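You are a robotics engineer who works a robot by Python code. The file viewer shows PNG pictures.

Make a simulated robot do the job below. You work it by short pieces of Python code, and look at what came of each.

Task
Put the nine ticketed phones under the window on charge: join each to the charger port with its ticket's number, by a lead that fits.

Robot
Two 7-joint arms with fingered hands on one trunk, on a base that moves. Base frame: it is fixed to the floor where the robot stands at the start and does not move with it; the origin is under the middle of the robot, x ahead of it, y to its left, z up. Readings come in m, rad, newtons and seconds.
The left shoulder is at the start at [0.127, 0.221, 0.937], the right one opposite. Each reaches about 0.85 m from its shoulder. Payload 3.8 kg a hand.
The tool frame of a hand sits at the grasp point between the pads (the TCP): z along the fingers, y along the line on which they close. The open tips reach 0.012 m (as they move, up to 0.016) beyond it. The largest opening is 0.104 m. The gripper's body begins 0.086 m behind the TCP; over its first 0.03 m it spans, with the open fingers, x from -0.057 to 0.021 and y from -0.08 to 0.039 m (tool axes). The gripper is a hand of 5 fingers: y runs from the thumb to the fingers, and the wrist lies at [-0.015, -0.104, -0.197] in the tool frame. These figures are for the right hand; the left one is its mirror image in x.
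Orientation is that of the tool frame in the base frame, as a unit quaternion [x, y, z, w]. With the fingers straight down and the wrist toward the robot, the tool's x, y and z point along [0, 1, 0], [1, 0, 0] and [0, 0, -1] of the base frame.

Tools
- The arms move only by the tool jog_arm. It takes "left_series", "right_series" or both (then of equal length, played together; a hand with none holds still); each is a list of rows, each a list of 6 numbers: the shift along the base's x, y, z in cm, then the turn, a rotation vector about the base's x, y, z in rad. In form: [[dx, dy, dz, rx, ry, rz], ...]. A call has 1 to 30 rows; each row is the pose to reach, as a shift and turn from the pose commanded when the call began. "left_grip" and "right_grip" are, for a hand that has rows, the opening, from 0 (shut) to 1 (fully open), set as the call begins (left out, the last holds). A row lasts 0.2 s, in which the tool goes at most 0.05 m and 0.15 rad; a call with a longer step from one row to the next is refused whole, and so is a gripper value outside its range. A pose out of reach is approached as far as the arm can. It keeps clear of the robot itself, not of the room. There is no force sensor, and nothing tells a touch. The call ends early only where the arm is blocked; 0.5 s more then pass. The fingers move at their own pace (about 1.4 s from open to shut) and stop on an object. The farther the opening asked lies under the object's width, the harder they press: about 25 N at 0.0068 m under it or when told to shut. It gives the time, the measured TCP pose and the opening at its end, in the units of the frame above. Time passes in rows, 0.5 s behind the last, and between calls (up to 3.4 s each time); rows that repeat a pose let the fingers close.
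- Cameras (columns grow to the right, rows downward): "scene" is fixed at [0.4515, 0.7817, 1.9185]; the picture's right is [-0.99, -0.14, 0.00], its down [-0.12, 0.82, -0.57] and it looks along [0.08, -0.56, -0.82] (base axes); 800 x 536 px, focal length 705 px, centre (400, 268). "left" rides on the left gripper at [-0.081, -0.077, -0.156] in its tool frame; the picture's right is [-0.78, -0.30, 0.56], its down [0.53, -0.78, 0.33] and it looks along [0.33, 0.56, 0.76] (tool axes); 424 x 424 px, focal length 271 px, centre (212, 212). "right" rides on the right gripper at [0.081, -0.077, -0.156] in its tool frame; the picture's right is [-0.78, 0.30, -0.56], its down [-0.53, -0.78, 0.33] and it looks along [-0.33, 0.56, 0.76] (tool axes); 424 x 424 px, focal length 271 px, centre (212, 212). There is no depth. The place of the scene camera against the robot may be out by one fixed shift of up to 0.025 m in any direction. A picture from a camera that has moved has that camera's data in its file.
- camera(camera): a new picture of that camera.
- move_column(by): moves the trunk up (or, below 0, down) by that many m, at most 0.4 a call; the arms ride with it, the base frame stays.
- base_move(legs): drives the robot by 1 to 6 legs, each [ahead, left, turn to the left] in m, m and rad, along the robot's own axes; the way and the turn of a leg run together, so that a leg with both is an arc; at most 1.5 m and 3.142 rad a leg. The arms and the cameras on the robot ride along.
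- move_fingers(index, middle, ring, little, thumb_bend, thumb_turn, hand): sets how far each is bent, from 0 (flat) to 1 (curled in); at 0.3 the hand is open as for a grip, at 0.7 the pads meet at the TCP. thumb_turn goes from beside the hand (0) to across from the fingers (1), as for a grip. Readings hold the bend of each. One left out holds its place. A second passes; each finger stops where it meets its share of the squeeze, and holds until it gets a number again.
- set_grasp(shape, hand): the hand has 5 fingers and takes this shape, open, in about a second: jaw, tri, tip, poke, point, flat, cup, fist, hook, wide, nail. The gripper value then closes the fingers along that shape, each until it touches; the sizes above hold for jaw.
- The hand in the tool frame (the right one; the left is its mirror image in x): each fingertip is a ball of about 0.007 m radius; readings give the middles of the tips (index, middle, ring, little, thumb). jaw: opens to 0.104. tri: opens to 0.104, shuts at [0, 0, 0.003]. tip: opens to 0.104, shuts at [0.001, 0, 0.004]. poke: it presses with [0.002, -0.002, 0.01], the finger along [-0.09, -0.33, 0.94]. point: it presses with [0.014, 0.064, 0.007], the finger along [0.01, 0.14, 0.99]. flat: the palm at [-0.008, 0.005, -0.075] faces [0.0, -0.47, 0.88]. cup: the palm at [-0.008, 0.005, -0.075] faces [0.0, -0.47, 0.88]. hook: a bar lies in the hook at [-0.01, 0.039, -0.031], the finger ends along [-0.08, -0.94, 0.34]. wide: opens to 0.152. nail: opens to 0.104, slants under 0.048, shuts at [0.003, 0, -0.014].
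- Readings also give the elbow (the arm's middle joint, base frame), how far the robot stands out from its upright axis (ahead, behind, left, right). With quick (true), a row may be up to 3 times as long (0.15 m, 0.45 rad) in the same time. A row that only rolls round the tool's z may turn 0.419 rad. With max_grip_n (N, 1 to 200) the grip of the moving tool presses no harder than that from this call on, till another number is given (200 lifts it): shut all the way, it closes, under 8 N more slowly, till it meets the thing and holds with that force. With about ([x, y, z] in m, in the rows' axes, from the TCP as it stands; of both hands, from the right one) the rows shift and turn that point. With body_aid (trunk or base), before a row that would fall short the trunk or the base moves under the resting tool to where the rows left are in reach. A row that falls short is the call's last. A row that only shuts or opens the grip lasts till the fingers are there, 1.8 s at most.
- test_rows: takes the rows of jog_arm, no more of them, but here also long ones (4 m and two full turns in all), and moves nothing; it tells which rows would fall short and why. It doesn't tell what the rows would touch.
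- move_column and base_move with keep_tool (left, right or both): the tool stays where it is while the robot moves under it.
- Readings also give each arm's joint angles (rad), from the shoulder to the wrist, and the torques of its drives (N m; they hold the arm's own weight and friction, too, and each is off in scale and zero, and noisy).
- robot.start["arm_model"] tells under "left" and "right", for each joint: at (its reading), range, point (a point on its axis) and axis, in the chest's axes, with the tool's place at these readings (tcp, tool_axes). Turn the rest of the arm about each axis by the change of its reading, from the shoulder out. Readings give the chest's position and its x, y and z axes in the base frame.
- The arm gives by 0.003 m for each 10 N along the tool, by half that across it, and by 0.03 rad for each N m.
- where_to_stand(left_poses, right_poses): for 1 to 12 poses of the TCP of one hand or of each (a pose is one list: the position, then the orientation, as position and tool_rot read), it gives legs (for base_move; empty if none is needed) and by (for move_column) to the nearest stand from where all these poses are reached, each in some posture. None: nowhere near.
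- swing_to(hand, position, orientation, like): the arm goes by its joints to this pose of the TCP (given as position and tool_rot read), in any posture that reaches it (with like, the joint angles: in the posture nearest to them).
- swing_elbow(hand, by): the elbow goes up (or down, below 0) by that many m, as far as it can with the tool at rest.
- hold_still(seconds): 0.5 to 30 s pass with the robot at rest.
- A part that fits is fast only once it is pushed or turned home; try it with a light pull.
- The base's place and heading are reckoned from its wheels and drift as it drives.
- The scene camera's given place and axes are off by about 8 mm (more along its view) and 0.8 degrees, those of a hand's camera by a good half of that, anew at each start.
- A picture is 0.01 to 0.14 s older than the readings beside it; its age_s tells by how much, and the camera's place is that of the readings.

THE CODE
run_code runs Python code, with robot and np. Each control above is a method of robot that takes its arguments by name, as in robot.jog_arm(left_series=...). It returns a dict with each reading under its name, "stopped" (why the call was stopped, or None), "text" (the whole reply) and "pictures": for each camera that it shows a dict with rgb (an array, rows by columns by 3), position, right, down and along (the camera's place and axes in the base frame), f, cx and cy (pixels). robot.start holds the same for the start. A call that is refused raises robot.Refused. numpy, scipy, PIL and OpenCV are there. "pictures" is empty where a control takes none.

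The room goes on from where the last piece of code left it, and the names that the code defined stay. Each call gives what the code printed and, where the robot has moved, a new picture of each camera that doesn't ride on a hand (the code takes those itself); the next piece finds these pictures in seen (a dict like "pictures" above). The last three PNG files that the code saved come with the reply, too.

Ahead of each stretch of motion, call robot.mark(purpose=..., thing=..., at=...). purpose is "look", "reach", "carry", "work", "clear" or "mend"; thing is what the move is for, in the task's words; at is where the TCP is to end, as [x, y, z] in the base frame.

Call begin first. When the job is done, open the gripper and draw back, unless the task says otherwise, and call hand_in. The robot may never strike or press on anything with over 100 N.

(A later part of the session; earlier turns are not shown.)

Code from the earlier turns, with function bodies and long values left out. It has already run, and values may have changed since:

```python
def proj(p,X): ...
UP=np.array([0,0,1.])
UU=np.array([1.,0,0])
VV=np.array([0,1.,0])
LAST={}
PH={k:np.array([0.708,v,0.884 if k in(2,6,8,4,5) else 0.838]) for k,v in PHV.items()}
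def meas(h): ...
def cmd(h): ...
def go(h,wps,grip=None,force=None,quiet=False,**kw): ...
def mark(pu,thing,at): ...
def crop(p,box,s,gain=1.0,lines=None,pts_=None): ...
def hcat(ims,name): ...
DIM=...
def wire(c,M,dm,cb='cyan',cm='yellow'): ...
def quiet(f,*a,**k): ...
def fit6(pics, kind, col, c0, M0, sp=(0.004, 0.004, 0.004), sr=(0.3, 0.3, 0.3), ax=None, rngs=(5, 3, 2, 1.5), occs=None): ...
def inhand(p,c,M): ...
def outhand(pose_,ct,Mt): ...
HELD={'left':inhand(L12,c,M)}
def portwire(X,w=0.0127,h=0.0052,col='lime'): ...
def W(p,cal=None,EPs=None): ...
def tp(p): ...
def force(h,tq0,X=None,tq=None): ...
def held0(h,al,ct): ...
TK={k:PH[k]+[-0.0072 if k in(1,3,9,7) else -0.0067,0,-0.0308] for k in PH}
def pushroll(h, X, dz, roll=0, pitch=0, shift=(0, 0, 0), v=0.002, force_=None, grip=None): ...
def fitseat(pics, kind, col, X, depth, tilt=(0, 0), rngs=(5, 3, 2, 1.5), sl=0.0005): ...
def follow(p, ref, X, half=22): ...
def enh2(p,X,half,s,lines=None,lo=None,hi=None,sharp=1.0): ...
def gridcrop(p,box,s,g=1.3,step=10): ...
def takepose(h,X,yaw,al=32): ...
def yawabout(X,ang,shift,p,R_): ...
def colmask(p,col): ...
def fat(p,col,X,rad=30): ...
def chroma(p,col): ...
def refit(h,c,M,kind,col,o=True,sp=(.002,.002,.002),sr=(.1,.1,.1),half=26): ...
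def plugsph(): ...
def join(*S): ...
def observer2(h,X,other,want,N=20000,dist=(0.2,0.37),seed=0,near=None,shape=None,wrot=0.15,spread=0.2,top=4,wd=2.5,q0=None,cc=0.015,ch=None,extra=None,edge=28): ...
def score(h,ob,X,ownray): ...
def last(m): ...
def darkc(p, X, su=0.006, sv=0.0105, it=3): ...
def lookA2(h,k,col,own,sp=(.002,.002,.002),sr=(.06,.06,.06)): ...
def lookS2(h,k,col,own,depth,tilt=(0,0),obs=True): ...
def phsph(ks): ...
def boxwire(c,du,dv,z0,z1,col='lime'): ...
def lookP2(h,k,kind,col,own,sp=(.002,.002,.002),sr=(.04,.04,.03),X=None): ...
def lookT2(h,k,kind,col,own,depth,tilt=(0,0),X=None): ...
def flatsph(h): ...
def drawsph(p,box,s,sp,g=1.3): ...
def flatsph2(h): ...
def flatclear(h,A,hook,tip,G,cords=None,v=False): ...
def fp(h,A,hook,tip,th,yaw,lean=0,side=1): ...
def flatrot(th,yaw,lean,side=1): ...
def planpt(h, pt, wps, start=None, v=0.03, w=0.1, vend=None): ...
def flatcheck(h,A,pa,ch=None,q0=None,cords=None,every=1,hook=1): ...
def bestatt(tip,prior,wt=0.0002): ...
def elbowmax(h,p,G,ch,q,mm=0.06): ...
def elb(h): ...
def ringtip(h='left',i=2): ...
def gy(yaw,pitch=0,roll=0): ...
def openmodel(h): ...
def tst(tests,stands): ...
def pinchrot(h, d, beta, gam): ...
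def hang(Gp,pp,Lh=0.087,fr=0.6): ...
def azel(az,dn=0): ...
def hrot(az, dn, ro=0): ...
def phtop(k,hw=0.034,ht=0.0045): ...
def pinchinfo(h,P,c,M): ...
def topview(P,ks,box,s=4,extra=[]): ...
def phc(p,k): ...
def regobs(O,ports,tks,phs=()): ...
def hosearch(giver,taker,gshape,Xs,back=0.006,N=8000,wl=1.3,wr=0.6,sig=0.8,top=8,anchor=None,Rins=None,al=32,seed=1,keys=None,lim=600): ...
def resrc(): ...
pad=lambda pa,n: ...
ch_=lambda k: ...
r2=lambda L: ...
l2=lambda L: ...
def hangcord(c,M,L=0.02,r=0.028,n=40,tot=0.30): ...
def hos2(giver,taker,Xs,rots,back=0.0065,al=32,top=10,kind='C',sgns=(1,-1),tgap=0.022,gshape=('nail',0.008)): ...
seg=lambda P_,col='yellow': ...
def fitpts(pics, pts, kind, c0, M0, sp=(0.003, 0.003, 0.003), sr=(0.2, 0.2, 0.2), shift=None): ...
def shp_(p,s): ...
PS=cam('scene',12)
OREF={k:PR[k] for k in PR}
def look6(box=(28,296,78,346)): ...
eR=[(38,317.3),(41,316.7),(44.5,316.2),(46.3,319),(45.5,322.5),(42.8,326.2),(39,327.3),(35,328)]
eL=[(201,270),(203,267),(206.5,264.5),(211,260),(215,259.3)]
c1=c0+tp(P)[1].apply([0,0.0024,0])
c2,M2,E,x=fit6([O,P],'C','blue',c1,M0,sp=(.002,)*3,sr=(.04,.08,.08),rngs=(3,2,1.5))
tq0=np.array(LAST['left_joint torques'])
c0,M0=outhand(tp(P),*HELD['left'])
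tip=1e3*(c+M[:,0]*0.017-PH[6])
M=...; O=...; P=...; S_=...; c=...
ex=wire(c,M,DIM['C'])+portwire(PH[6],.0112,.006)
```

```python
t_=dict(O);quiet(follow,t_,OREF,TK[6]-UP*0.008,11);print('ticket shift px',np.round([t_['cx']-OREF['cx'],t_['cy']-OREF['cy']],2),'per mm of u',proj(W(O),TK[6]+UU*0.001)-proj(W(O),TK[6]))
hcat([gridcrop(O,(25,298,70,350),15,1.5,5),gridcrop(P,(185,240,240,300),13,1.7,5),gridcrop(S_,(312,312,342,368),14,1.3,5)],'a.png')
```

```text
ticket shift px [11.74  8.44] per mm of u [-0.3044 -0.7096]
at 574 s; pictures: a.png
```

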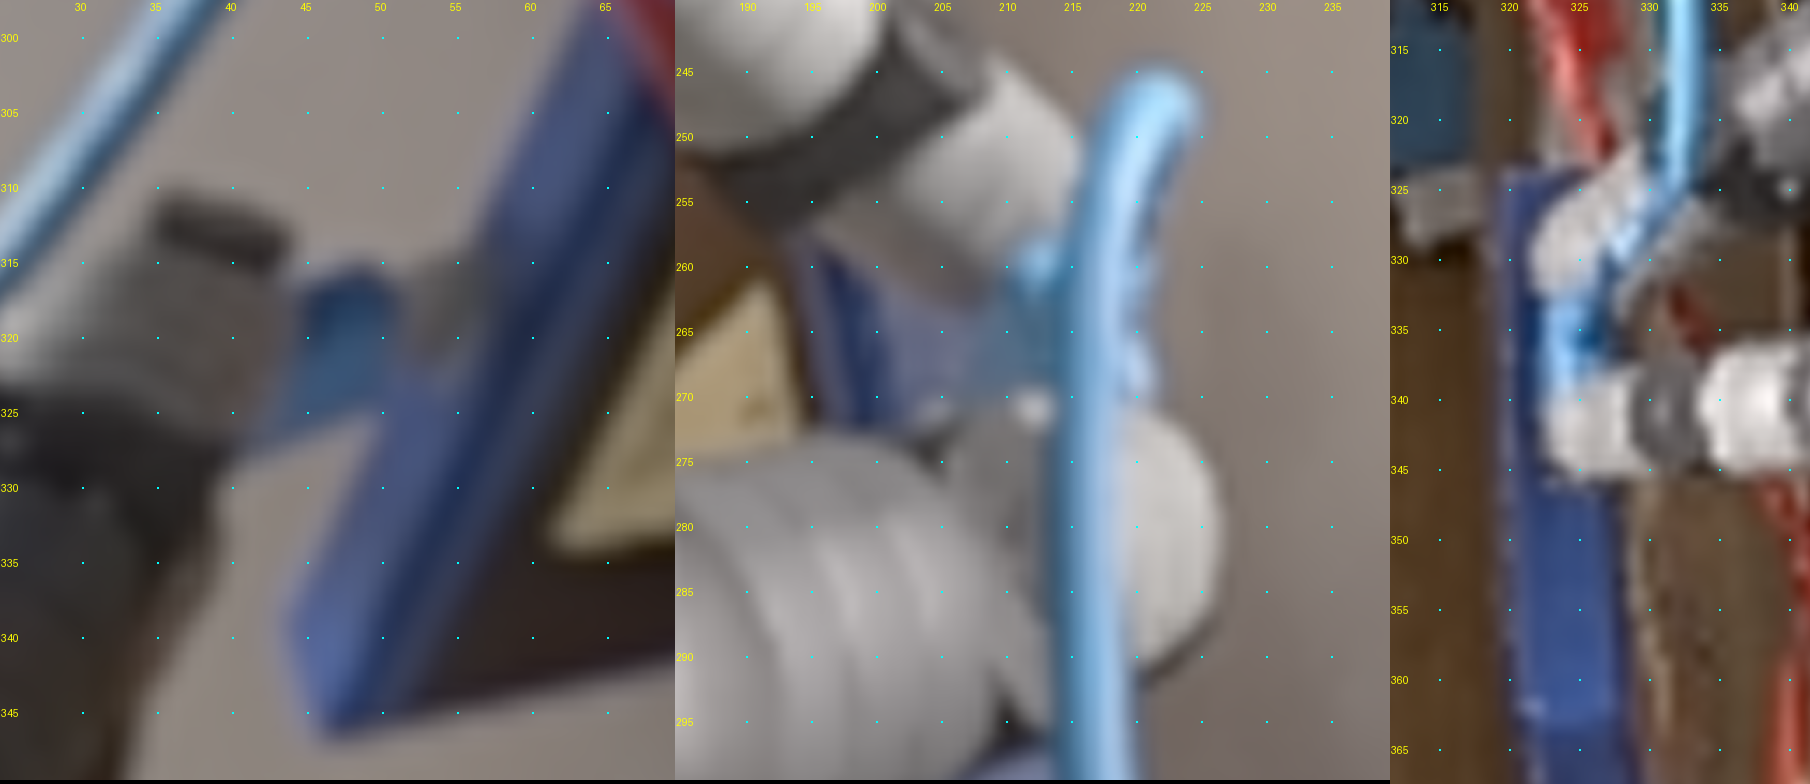

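```python
X6=PH[6]+np.array([0.0034,0,0])
pushroll('left',X6,0.0,shift=(0.005,-0.001,0),v=0.002);print(force('left',tq0,X6))
def show6(depth=0.002,tilt=(0,0)):
    global P,O,S_,c,M
    P,O,S_=look6();c,M,E=fitseat([O,P],'C','blue',X6,depth,tilt,sl=0.0006);print('in hand',inhand(P,c,M)[0],'alpha %.1f'%np.degrees(np.arcsin(inhand(P,c,M)[1][2,0])))
    ex=wire(c,M,DIM['C'])+portwire(X6,.0112,.006)
    hcat([crop(O,(25,298,70,350),11,1.6,ex),gridcrop(O,(25,298,70,350),11,1.6,5),crop(P,(185,240,240,300),9,1.7,ex),gridcrop(S_,(312,312,342,368),10,1.3,5)],'a.png')
show6()
```

```text
left at [0.6993 0.0744 0.9073] off mm [-2.7 -0.4  2.9] mrad [-4. -2.  4.] gap 0.0 idx [-0.0032  0.0062  0.0048] thb [-0.0008 -0.0146  0.005 ] q [ 2.26  0.43 -1.74  1.32 -2.37  1.57 -0.22] tq [13.54 -1.21  5.95 -1.18 -0.1  -0.27 -0.24]
(array([-2.1,  1. ,  5.4]), array([ 0.54,  0.28, -0.24,  0.06,  0.06, -0.09, -0.07]))
depth 1.7 top->+v -0.2 top->wall 0.9 yaw -1.0 lat [ 0.6 -0.2] [24, 13]
in hand [ 0.0022 -0.0026  0.0124] alpha 29.6
at 575 s; pictures: scene, a.png
```

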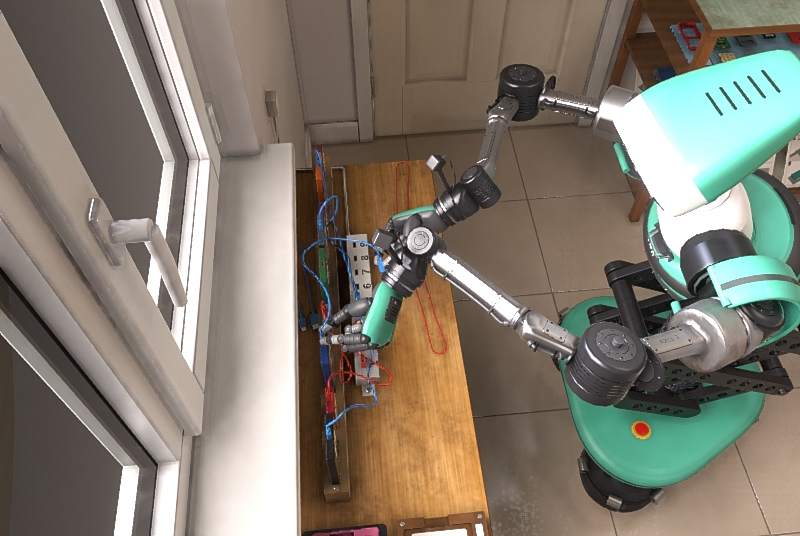

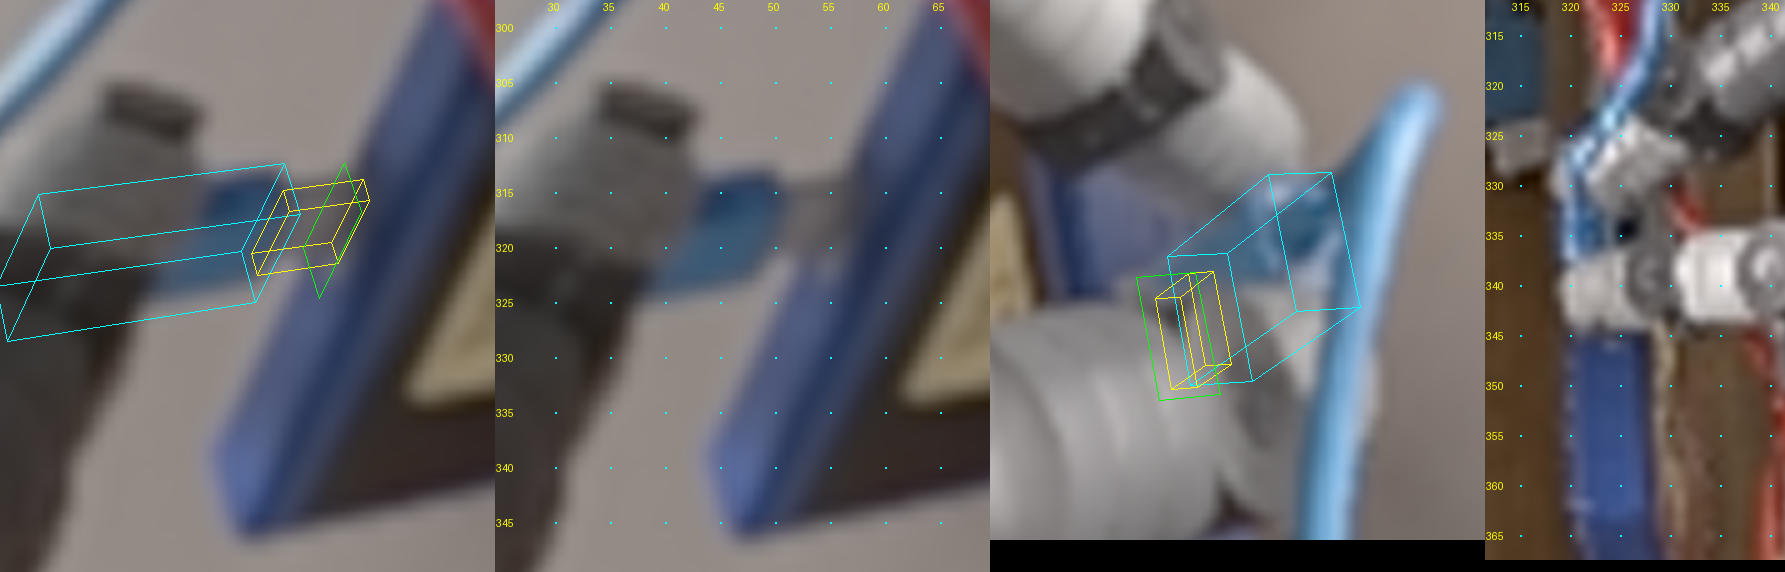

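```python
pushroll('left',X6,0.007,shift=(0.0008,0,0),v=0.002,force_=13,grip=0);print(force('left',tq0,X6))
show6(0.005)
```

```text
left at [0.7011 0.0773 0.9039] off mm [-1.7  2.6  6.5] mrad [-1. -9.  6.] gap 0.0 idx [-0.0006  0.0061  0.0054] thb [-0.0034 -0.0136  0.0047] q [ 2.26  0.44 -1.74  1.32 -2.38  1.57 -0.2 ] tq [ 8.41 -2.53  4.49  0.36  1.49 -0.91 -0.61]
(array([-3.5,  3.8, 12.8]), array([ 0.38,  0.82,  0.13,  0.07,  0.1 , -0.16, -0.14]))
depth 3.4 top->+v 14.6 top->wall 23.1 yaw -1.0 lat [ 0.7 -0. ] [20, 20]
in hand [ 0.0005 -0.0006  0.0153] alpha 7.4
at 576 s; pictures: scene, a.png
```

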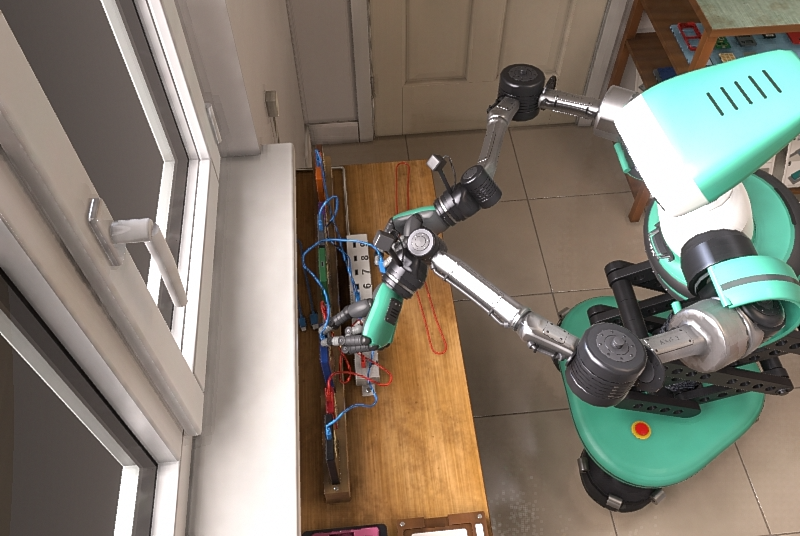

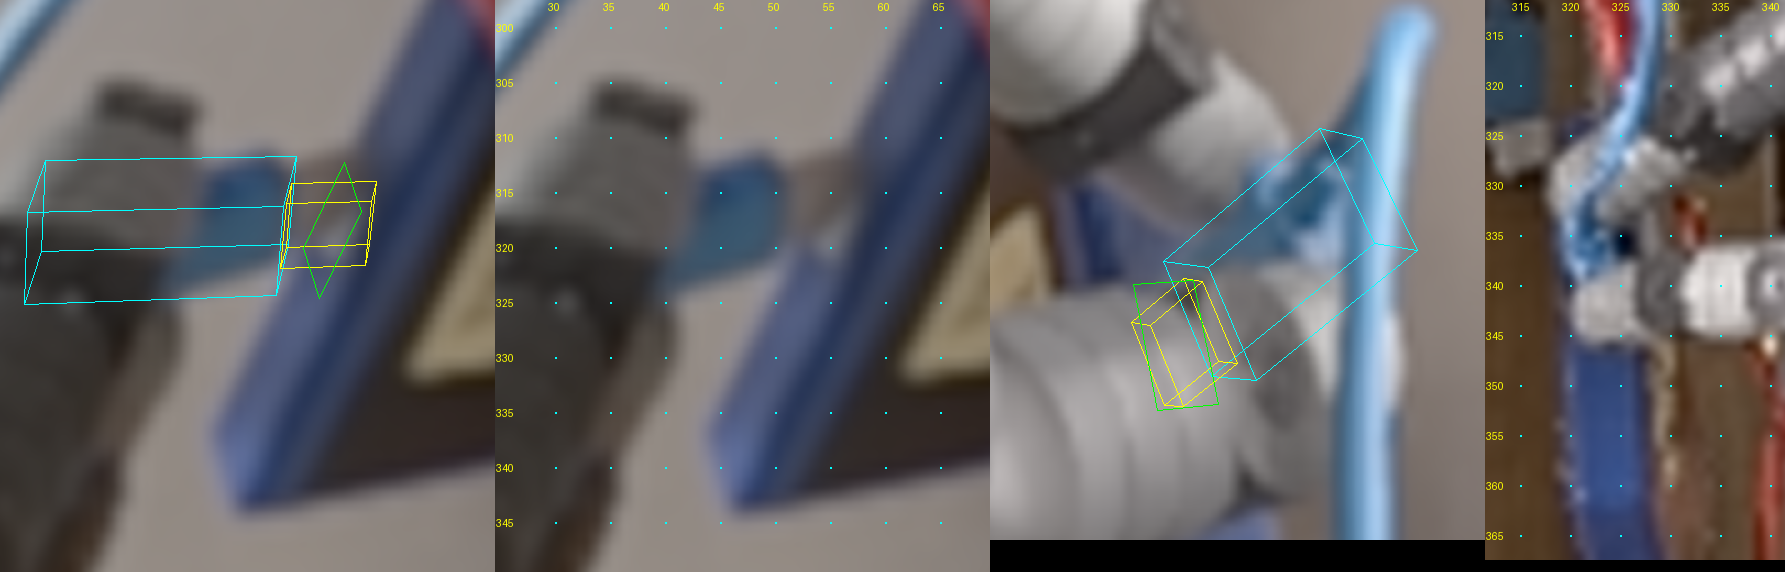

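```python
pushroll('left',X6,-0.0015,shift=(-0.0005,-0.0045,0),v=0.002);print(force('left',tq0,X6))
show6(0.002)
```

```text
left at [0.7001 0.0708 0.9066] off mm [-2.2  0.5  7.7] mrad [-2. -9.  4.] gap 0.0 idx [-0.0026  0.0069  0.0045] thb [ 0.0011 -0.013   0.0038] q [ 2.26  0.42 -1.74  1.32 -2.38  1.57 -0.2 ] tq [ 8.23 -2.47  3.95 -0.47  1.5  -0.48 -0.54]
(array([-3.2,  2.3, 13.1]), array([ 0.44, -0.1 , -0.08, -0.25,  0.09, -0.05, -0.11]))
depth 1.7 top->+v -4.8 top->wall 3.1 yaw -0.8 lat [ 0.5 -0.4] [10, 31]
in hand [ 0.0023 -0.0003  0.0118] alpha 26.7
at 578 s; pictures: scene, a.png
```

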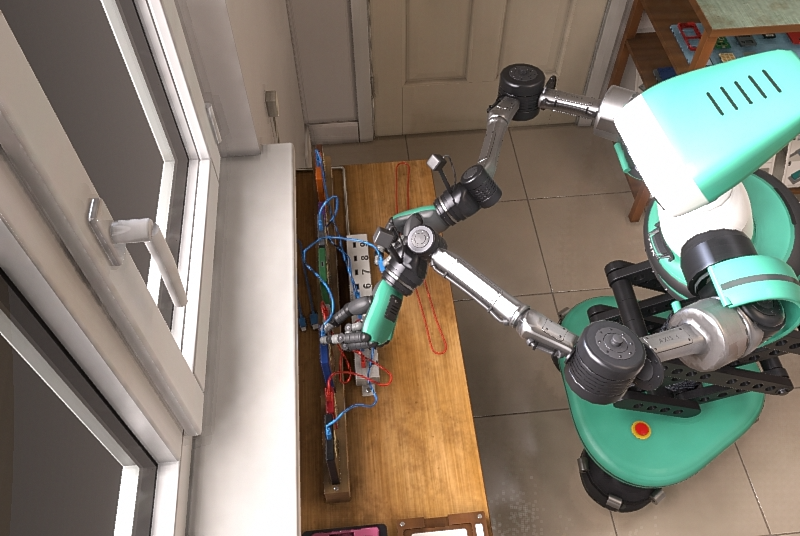

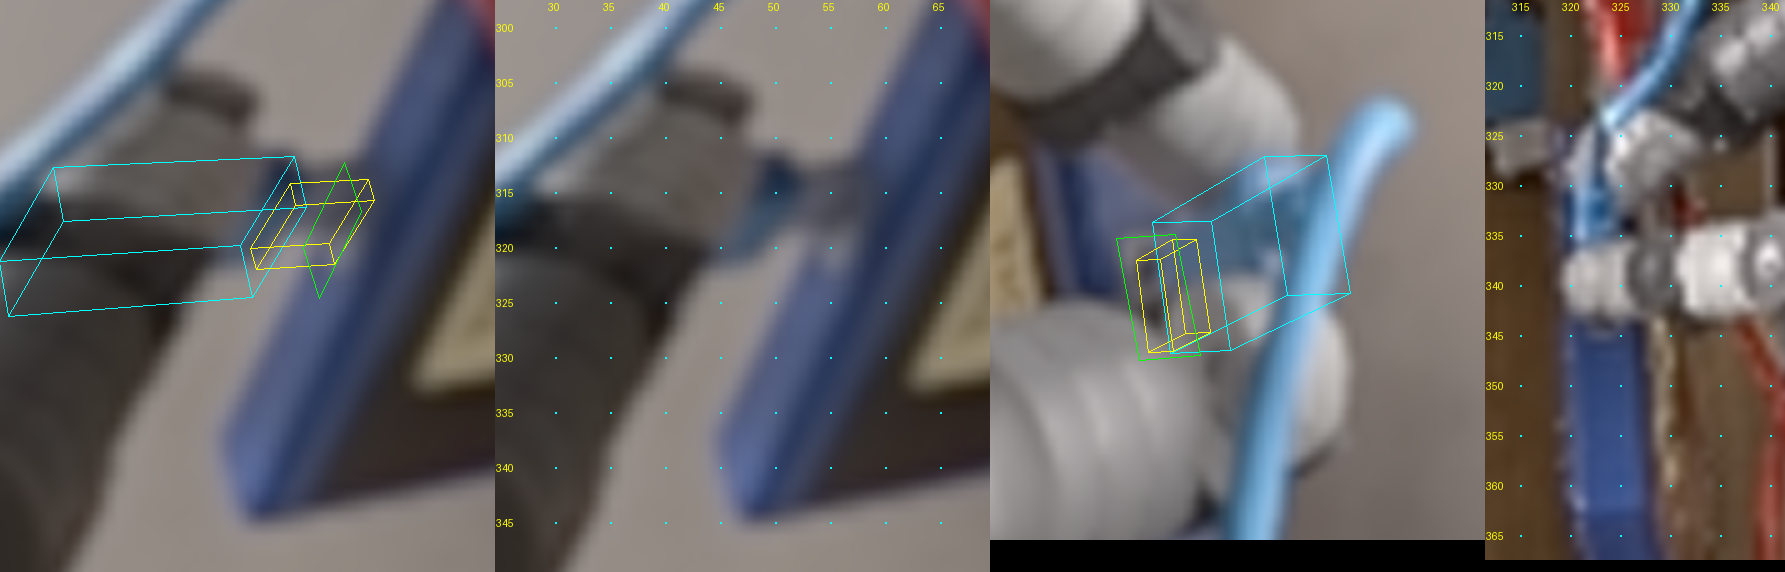

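```python
import cv2
def tshift(A,B,box,m=7):
    x0,y0,x1,y1=box;k=8
    up=lambda p,b:cv2.resize(np.asarray(p['rgb'],np.float32)[b[1]:b[3],b[0]:b[2]],None,fx=k,fy=k,interpolation=cv2.INTER_CUBIC)
    r=cv2.matchTemplate(up(B,(x0-m,y0-m,x1+m,y1+m)),up(A,box),cv2.TM_CCOEFF_NORMED);j,i=np.unravel_index(r.argmax(),r.shape);return np.array([i/k-m,j/k-m]),r.max()
def phshift(refs,cur,boxes,Xs):
    A=[];b=[]
    for r_,c_,bx,X_ in zip(refs,cur,boxes,Xs):
        s,q=tshift(r_,c_,bx);print(s,round(float(q),2),end=' ');J=np.array([proj(W(r_),X_+e*0.001)-proj(W(r_),X_) for e in np.eye(3)]).T;A.append(J/0.2);b.append(s/0.2)
    A.append(np.array([[0,0,1/0.5]]));b.append([0]);d=np.linalg.lstsq(np.vstack(A),np.concatenate(b),rcond=None)[0];print('phone shift mm',np.round(d,1));return d/1e3
Xc6=PH[6]+VV*0.03
d=phshift([OREF,PS],[O,S_],[(44,332,66,352),(319,352,331,370)],[Xc6,Xc6]);X6=PH[6]+np.array([d[0],d[1],0]);print(proj(W(O),X6))
hcat([gridcrop(O,(35,303,65,333),22,1.8,5),gridcrop(P,(190,248,232,290),16,1.8,5)],'b.png')
c,M,E=fitseat([O,P],'C','blue',X6,0.002,(0,0),sl=0.0006)
ex=wire(c,M,DIM['C'])+portwire(X6,.0112,.006)
hcat([crop(O,(25,298,70,350),11,1.6,ex),crop(P,(185,240,240,300),9,1.7,ex+phtop(6)),crop(S_,(312,312,342,368),10,1.3,ex)],'a.png')
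```

```text
[ 0.5   -4.375] 0.99 [-2.  -0.5] 0.93 phone shift mm [ 3.6 -2.  -0.7]
[ 55.32   316.9208]
depth 2.0 top->+v -0.9 top->wall 3.3 yaw -0.7 lat [0.2 0. ] [10, 27]
at 578 s; pictures: b.png, a.png
```

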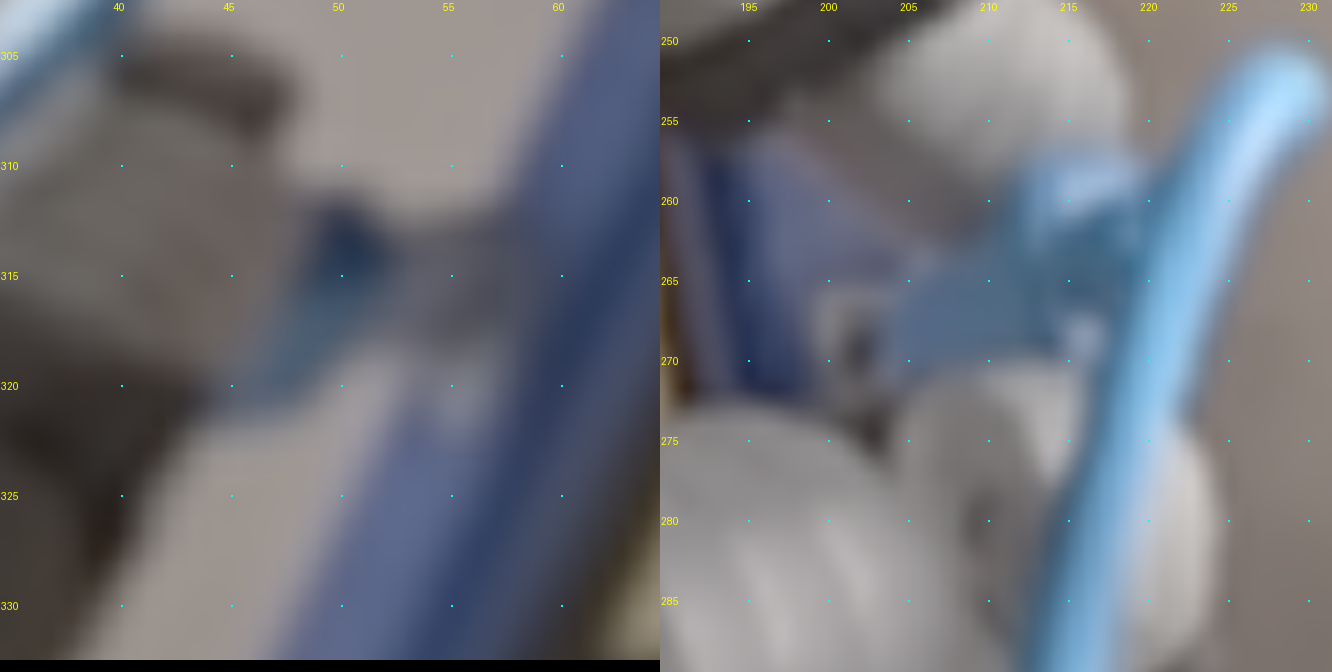

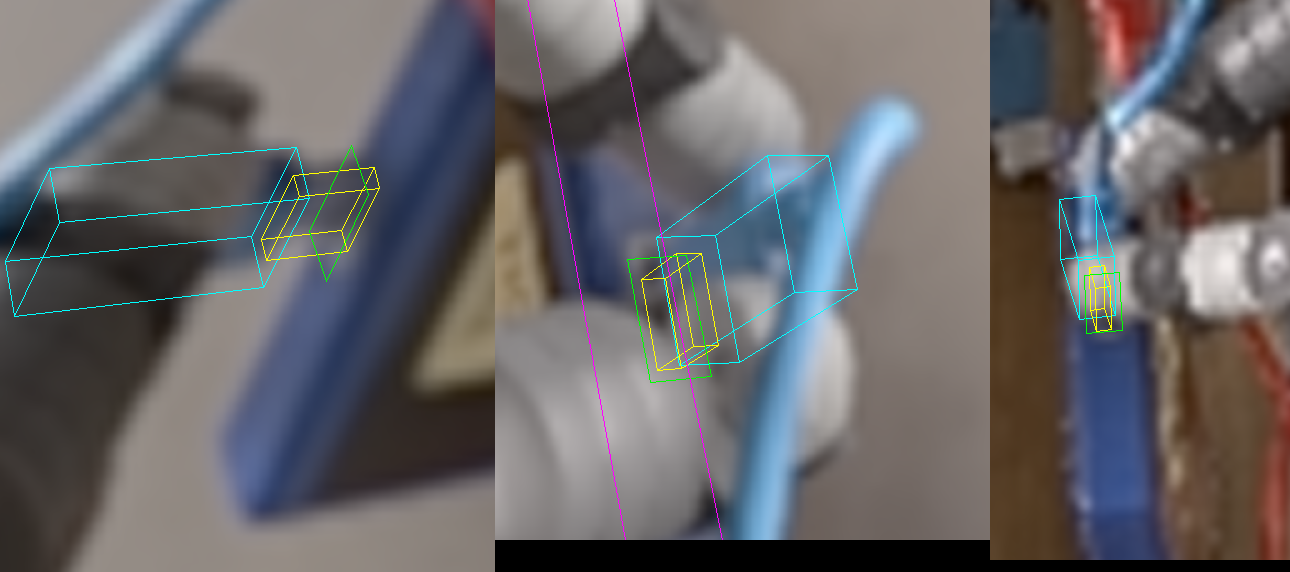

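```python
pushroll('left',X6,0.003,shift=(0.0003,0.0003,0),v=0.0012,force_=16,grip=0);print(force('left',tq0,X6))
def show6(depth=0.002,tilt=(0,0)):
    global P,O,S_,c,M,X6
    P,O,S_=look6();d=phshift([OREF,PS],[O,S_],[(44,332,66,352),(319,352,331,370)],[Xc6,Xc6]);X6=PH[6]+np.array([d[0],d[1],0])
    c,M,E=fitseat([O,P],'C','blue',X6,depth,tilt,sl=0.0006);print('in hand',inhand(P,c,M)[0],'alpha %.1f'%np.degrees(np.arcsin(inhand(P,c,M)[1][2,0])))
    ex=wire(c,M,DIM['C'])+portwire(X6,.0112,.006)
    hcat([crop(O,(30,300,66,336),13,1.8,ex),gridcrop(O,(30,300,66,336),13,1.8,5),gridcrop(P,(190,244,236,290),11,1.8,5),gridcrop(S_,(312,312,342,360),10,1.3,5)],'a.png')
show6(0.004)
```

```text
left at [0.6984 0.0724 0.9048] off mm [-4.2  1.9  8.9] mrad [ -1. -12.   7.] gap 0.0 idx [-0.0017  0.0057  0.0054] thb [ 0.0009 -0.0131  0.0038] q [ 2.25  0.43 -1.74  1.32 -2.38  1.57 -0.2 ] tq [ 6.9  -2.01  3.3   0.37  2.07 -0.69 -0.72]
(array([-3.1,  3. , 15.4]), array([ 0.72,  0.84, -0.07,  0.1 ,  0.13, -0.18, -0.16]))
[ 0.5   -5.125] 0.99 [-2.    -0.625] 0.94 phone shift mm [ 3.9 -2.5 -0.7]
depth 3.2 top->+v 1.2 top->wall -6.2 yaw -1.8 lat [ 0.3 -0.2] [6, 30]
in hand [ 0.002  -0.0013  0.011 ] alpha 36.2
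at 579 s; pictures: scene, a.png
```

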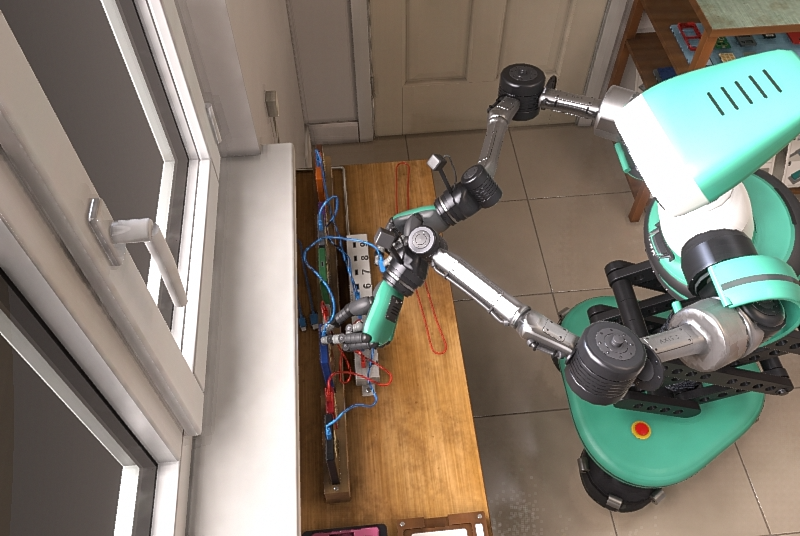

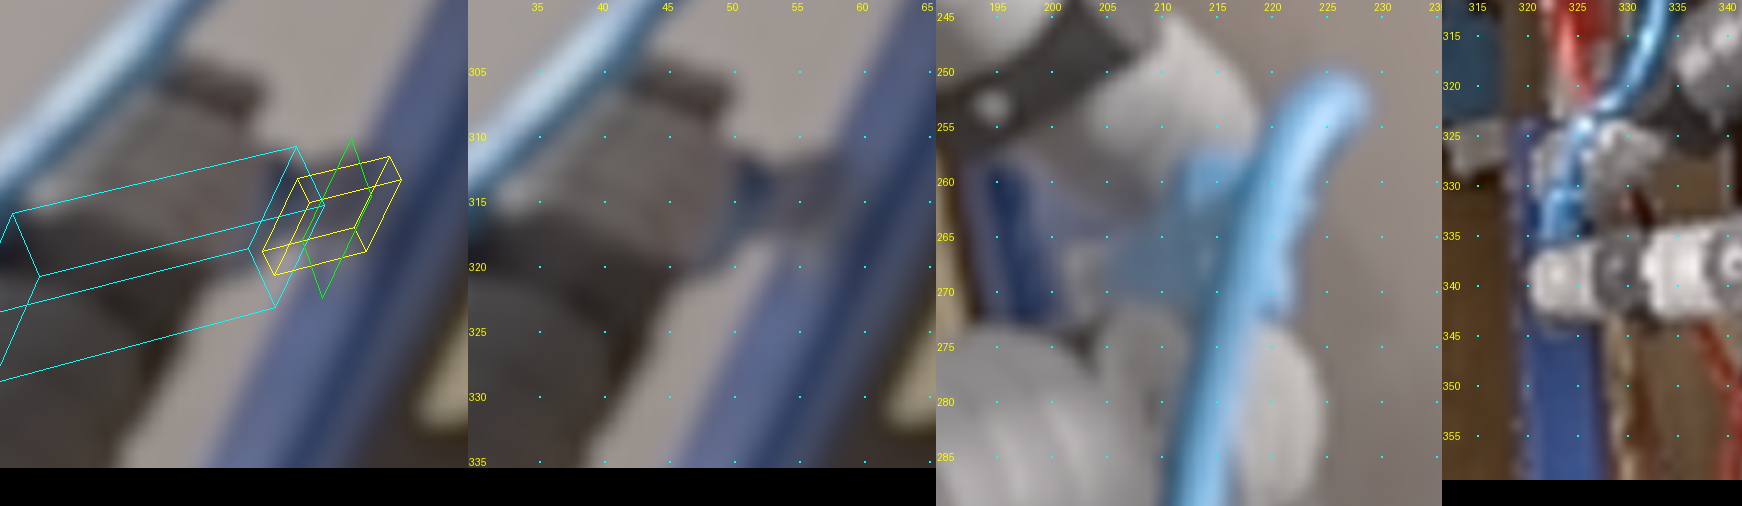

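```python
pushroll('left',X6,0.0,shift=(0.0035,0.0,0),v=0.001);print(force('left',tq0,X6))
show6(0.004)
```

```text
left at [0.703  0.0747 0.904 ] off mm [-3.   4.1  8.1] mrad [ 2. -8.  6.] gap 0.0 idx [-0.0019  0.0065  0.0053] thb [-0.0014 -0.0148  0.0031] q [ 2.25  0.42 -1.74  1.3  -2.38  1.56 -0.2 ] tq [ 8.52 -3.46  4.62  0.02  1.64 -0.84 -0.6 ]
(array([-3. ,  4. , 12.8]), array([ 0.54,  0.05,  0.11, -0.43,  0.19, -0.1 , -0.15]))
[ 0.75  -5.125] 0.99 [-2.    -0.625] 0.91 phone shift mm [ 3.9 -2.5 -0.8]
depth 2.7 top->+v 5.4 top->wall 8.2 yaw 0.7 lat [ 0.4 -0.4] [12, 22]
in hand [ 0.0013 -0.0023  0.0099] alpha 22.3
at 580 s; pictures: scene, a.png
```

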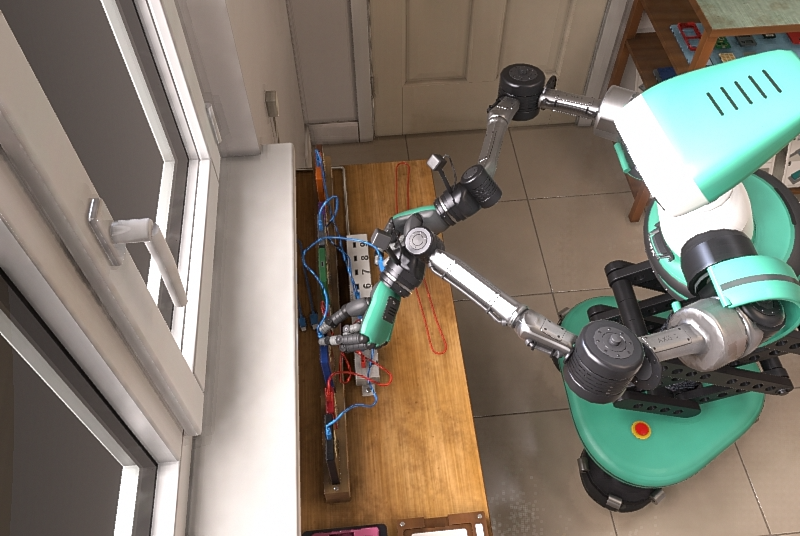

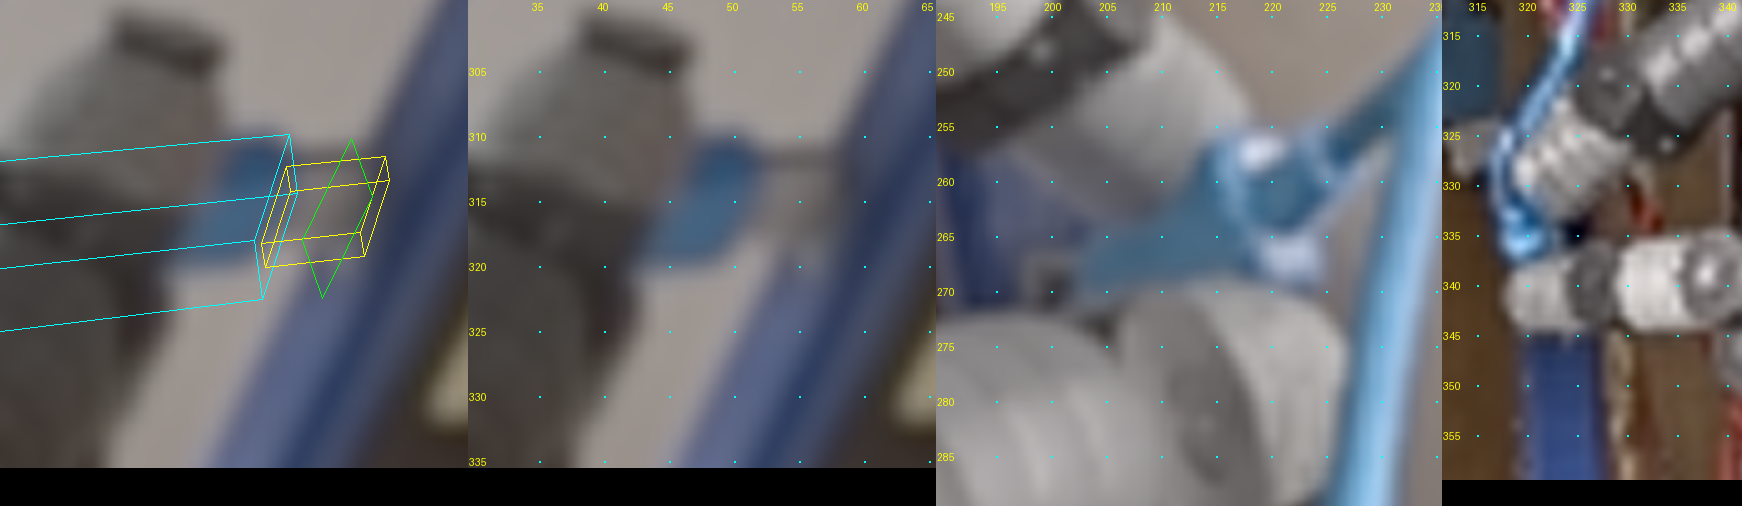

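```python
mark('mend','phone plug of phone 6: lift off the socket rim and line up again',meas('left')[0]+UP*0.003)
t,Rt=cmd('left');pm_,_=meas('left');tn=pm_+np.array([0,0.0005,0.0055])
go('left',[((t+tn)/2,Rt),(tn,Rt)],v=0.003,force=9,grip=0)
def hov6():
    global P,O,S_,c,M,X6
    P,O,S_=look6();d=phshift([OREF,PS],[O,S_],[(44,332,66,352),(319,352,331,370)],[Xc6,Xc6]);X6=PH[6]+np.array([d[0],d[1],0])
    c0,M0=outhand(tp(P),*HELD['left']);c,M,E,x=fit6([O,P],'C','blue',c0,M0,sp=(.003,)*3,sr=(.05,.15,.15),rngs=(4,3,2,1.5));pinchinfo('left',P,c,M);print('tip',np.round(1e3*(c+M[:,0]*0.017-X6),1),[len(e) for e in E])
    ex=wire(c,M,DIM['C'])+portwire(X6,.0112,.006)
    hcat([crop(O,(30,300,66,336),13,1.8,ex),gridcrop(O,(30,300,66,336),13,1.8,5),crop(P,(186,244,236,294),10,1.8,ex),crop(S_,(312,312,342,360),10,1.3,ex)],'a.png')
HELD['left']=held0('left',25,(0.0025,-0.002,0.0095));hov6()
```

```text
left at [0.7028 0.0742 0.9116] off mm [-0.2 -1.   2.1] mrad [0. 4. 1.] gap 0.0 idx [-0.0019  0.0048  0.0043] thb [ 0.002  -0.0159  0.0035] q [ 2.26  0.43 -1.74  1.31 -2.37  1.57 -0.23] tq [16.78 -0.41  8.04 -2.65 -1.19  0.01 -0.05]
[ 0.875 -0.125] 0.99 [0. 0.] 0.96 phone shift mm [-0.2 -0.3 -0.6]
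c [0.7111 0.0699 0.9036] axis [-0.0372  0.0507 -0.998 ] in hand [ 0.0028 -0.0031  0.0104] alpha 28.5 pinch (along,width,thick) [-6.   1.3  4.3] y [ 0.21  -0.977  0.029]
tip [ 4.9 -0.5  2.4] [13, 20]
at 582 s; pictures: scene, a.png
```

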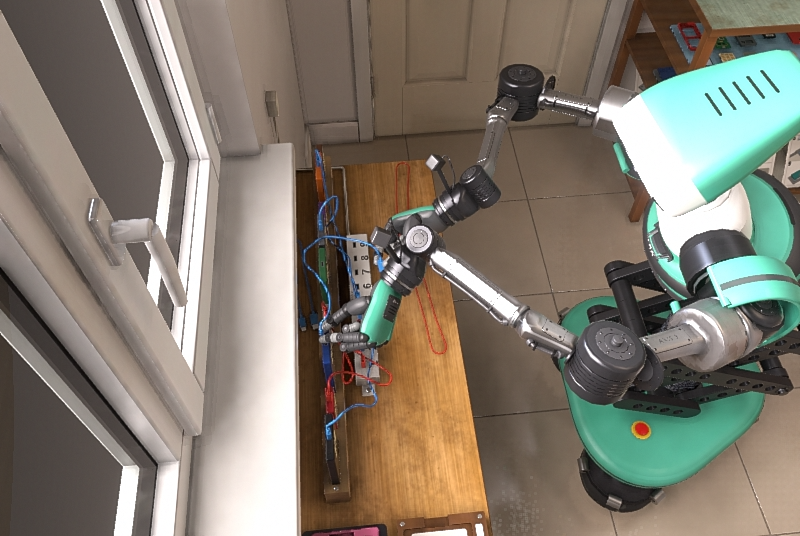

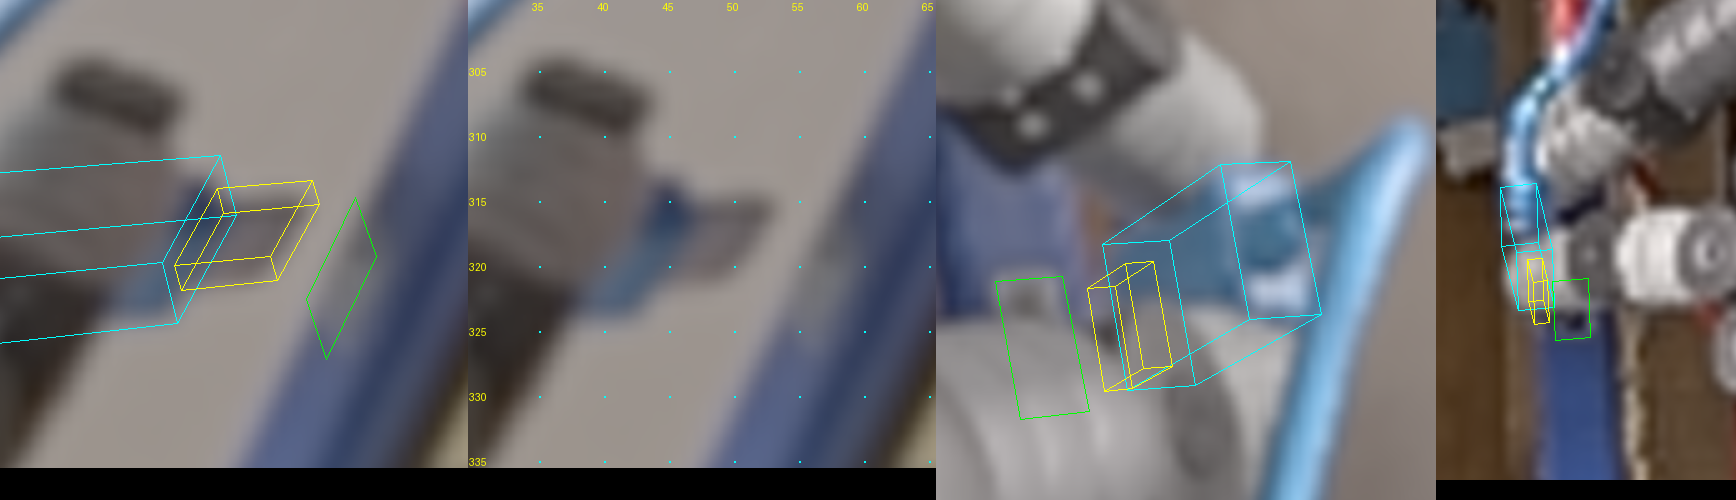

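```python
HELD['left']=inhand(P,c,M);tipw=c+M[:,0]*0.017
pushroll('left',tipw,0.0008,roll=1.5,pitch=-1.0,shift=(-0.0047,0.0003,0),v=0.003)
hov6()
```

```text
left at [0.6977 0.0757 0.9081] off mm [-0.2 -0.3 -0.3] mrad [2. 0. 2.] gap 0.0 idx [-0.0019  0.0048  0.0043] thb [ 0.002  -0.0159  0.0035] q [ 2.26  0.46 -1.73  1.36 -2.38  1.57 -0.19] tq [16.46  0.05  8.06 -2.02 -1.24  0.03 -0.03]
[ 0.625 -0.125] 1.0 [ 0.    -0.125] 0.95 phone shift mm [-0.2 -0.4 -0.4]
c [0.7056 0.0699 0.9023] axis [ 0.0164  0.0165 -0.9997] in hand [ 0.0023 -0.0044  0.009 ] alpha 30.5 pinch (along,width,thick) [-4.7  0.4  3.2] y [ 0.198 -0.979  0.047]
tip [ 0.2 -1.1  1. ] [12, 18]
at 583 s; pictures: scene, a.png
```

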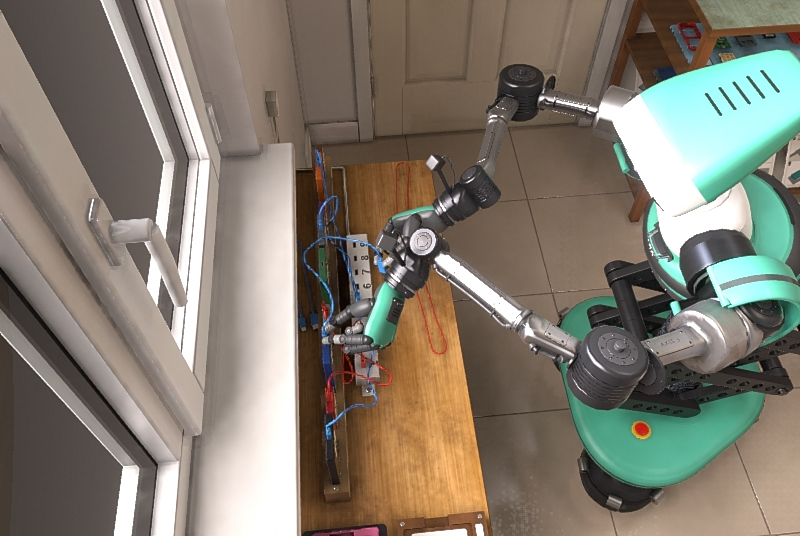

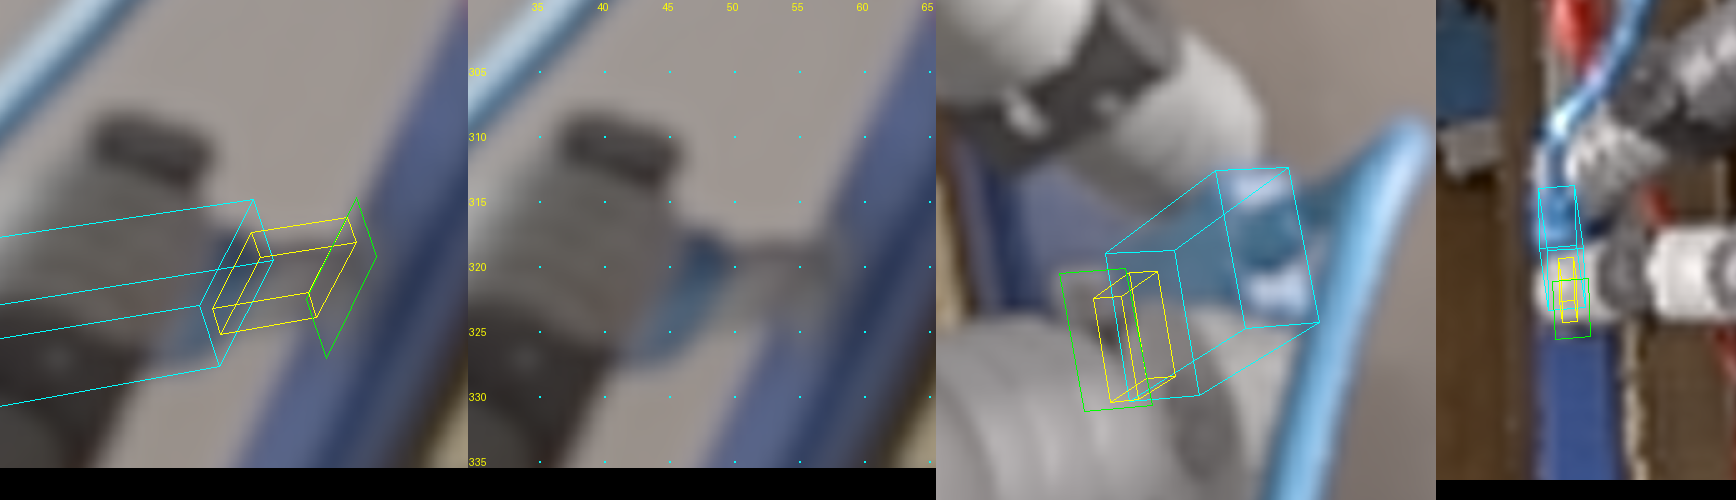

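```python
mark('work','phone plug into phone 6',cmd('left')[0]-UP*0.008)
tq0=np.array(LAST['left_joint torques'])
pushroll('left',X6,0.0055,shift=(0.0012,-0.0003,0),v=0.0015,force_=12,grip=0);print(force('left',tq0,X6))
show6(0.002)
```

```text
left at [0.6997 0.0758 0.9039] off mm [0.6 0.  1. ] mrad [ 5. -0.  1.] gap 0.0 idx [-0.0035  0.0069  0.0049] thb [ 0.0025 -0.0139  0.0038] q [ 2.25  0.45 -1.74  1.35 -2.38  1.56 -0.18] tq [15.16 -0.15  6.86 -1.85 -0.69  0.09 -0.19]
(array([ 0.2, -0. ,  2.6]), array([ 0.49, -0.19, -0.31, -0.07,  0.02, -0.03, -0.05]))
[ 0.5   -3.125] 0.93 [-1.875  0.   ] 0.94 phone shift mm [ 3.1 -0.8 -0.8]
depth 0.9 top->+v 0.8 top->wall -3.2 yaw -0.5 lat [0.2 0.1] [14, 27]
in hand [ 0.0003 -0.0031  0.0089] alpha 32.8
at 585 s; pictures: scene, a.png
```

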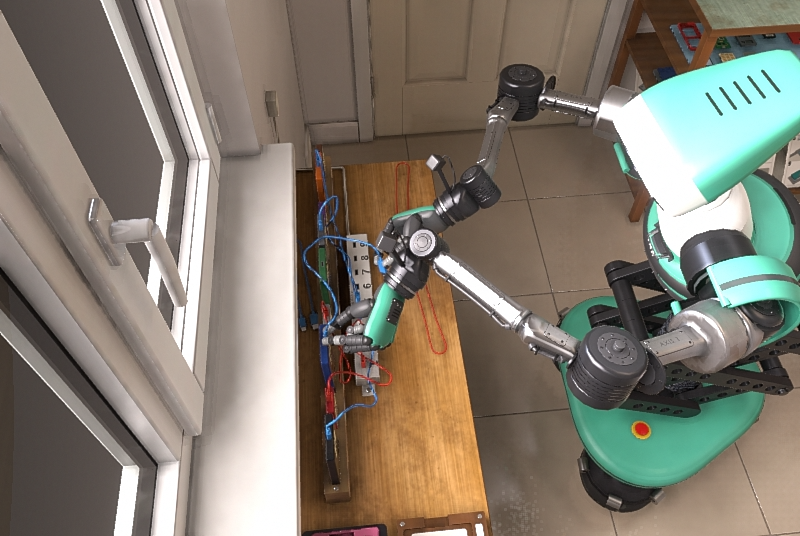

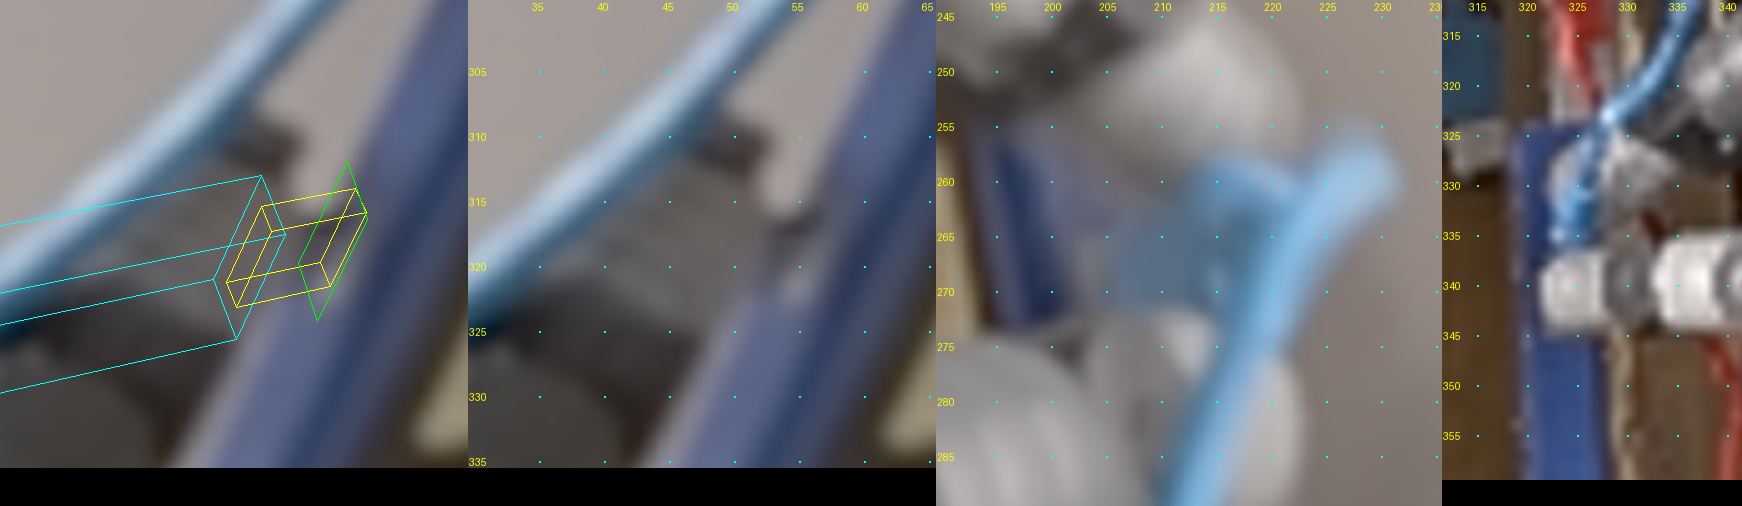

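```python
pushroll('left',X6,0.002,shift=(0.0038,0.0,0),v=0.0015);print(force('left',tq0,X6))
show6(0.002)
```

```text
left at [0.7026 0.0755 0.9043] off mm [-0.3 -0.3  3.4] mrad [ 3. -3.  3.] gap 0.0 idx [-0.0009  0.0054  0.0044] thb [ 0.0042 -0.0156  0.0038] q [ 2.25  0.44 -1.74  1.34 -2.38  1.56 -0.18] tq [13.03 -0.49  5.48 -2.19 -0.02 -0.04 -0.3 ]
(array([-1.9, -0.1,  6.4]), array([ 0.87, -0.6 , -0.45, -0.4 ,  0.14, -0.02, -0.06]))
[-0.25  -3.125] 0.98 [-2.  0.] 0.94 phone shift mm [ 3.4 -0.6 -0.3]
depth 1.2 top->+v -5.1 top->wall -2.4 yaw -0.4 lat [ 0.1 -0.1] [0, 23]
in hand [ 0.0016 -0.0046  0.0077] alpha 31.4
at 586 s; pictures: scene, a.png
```

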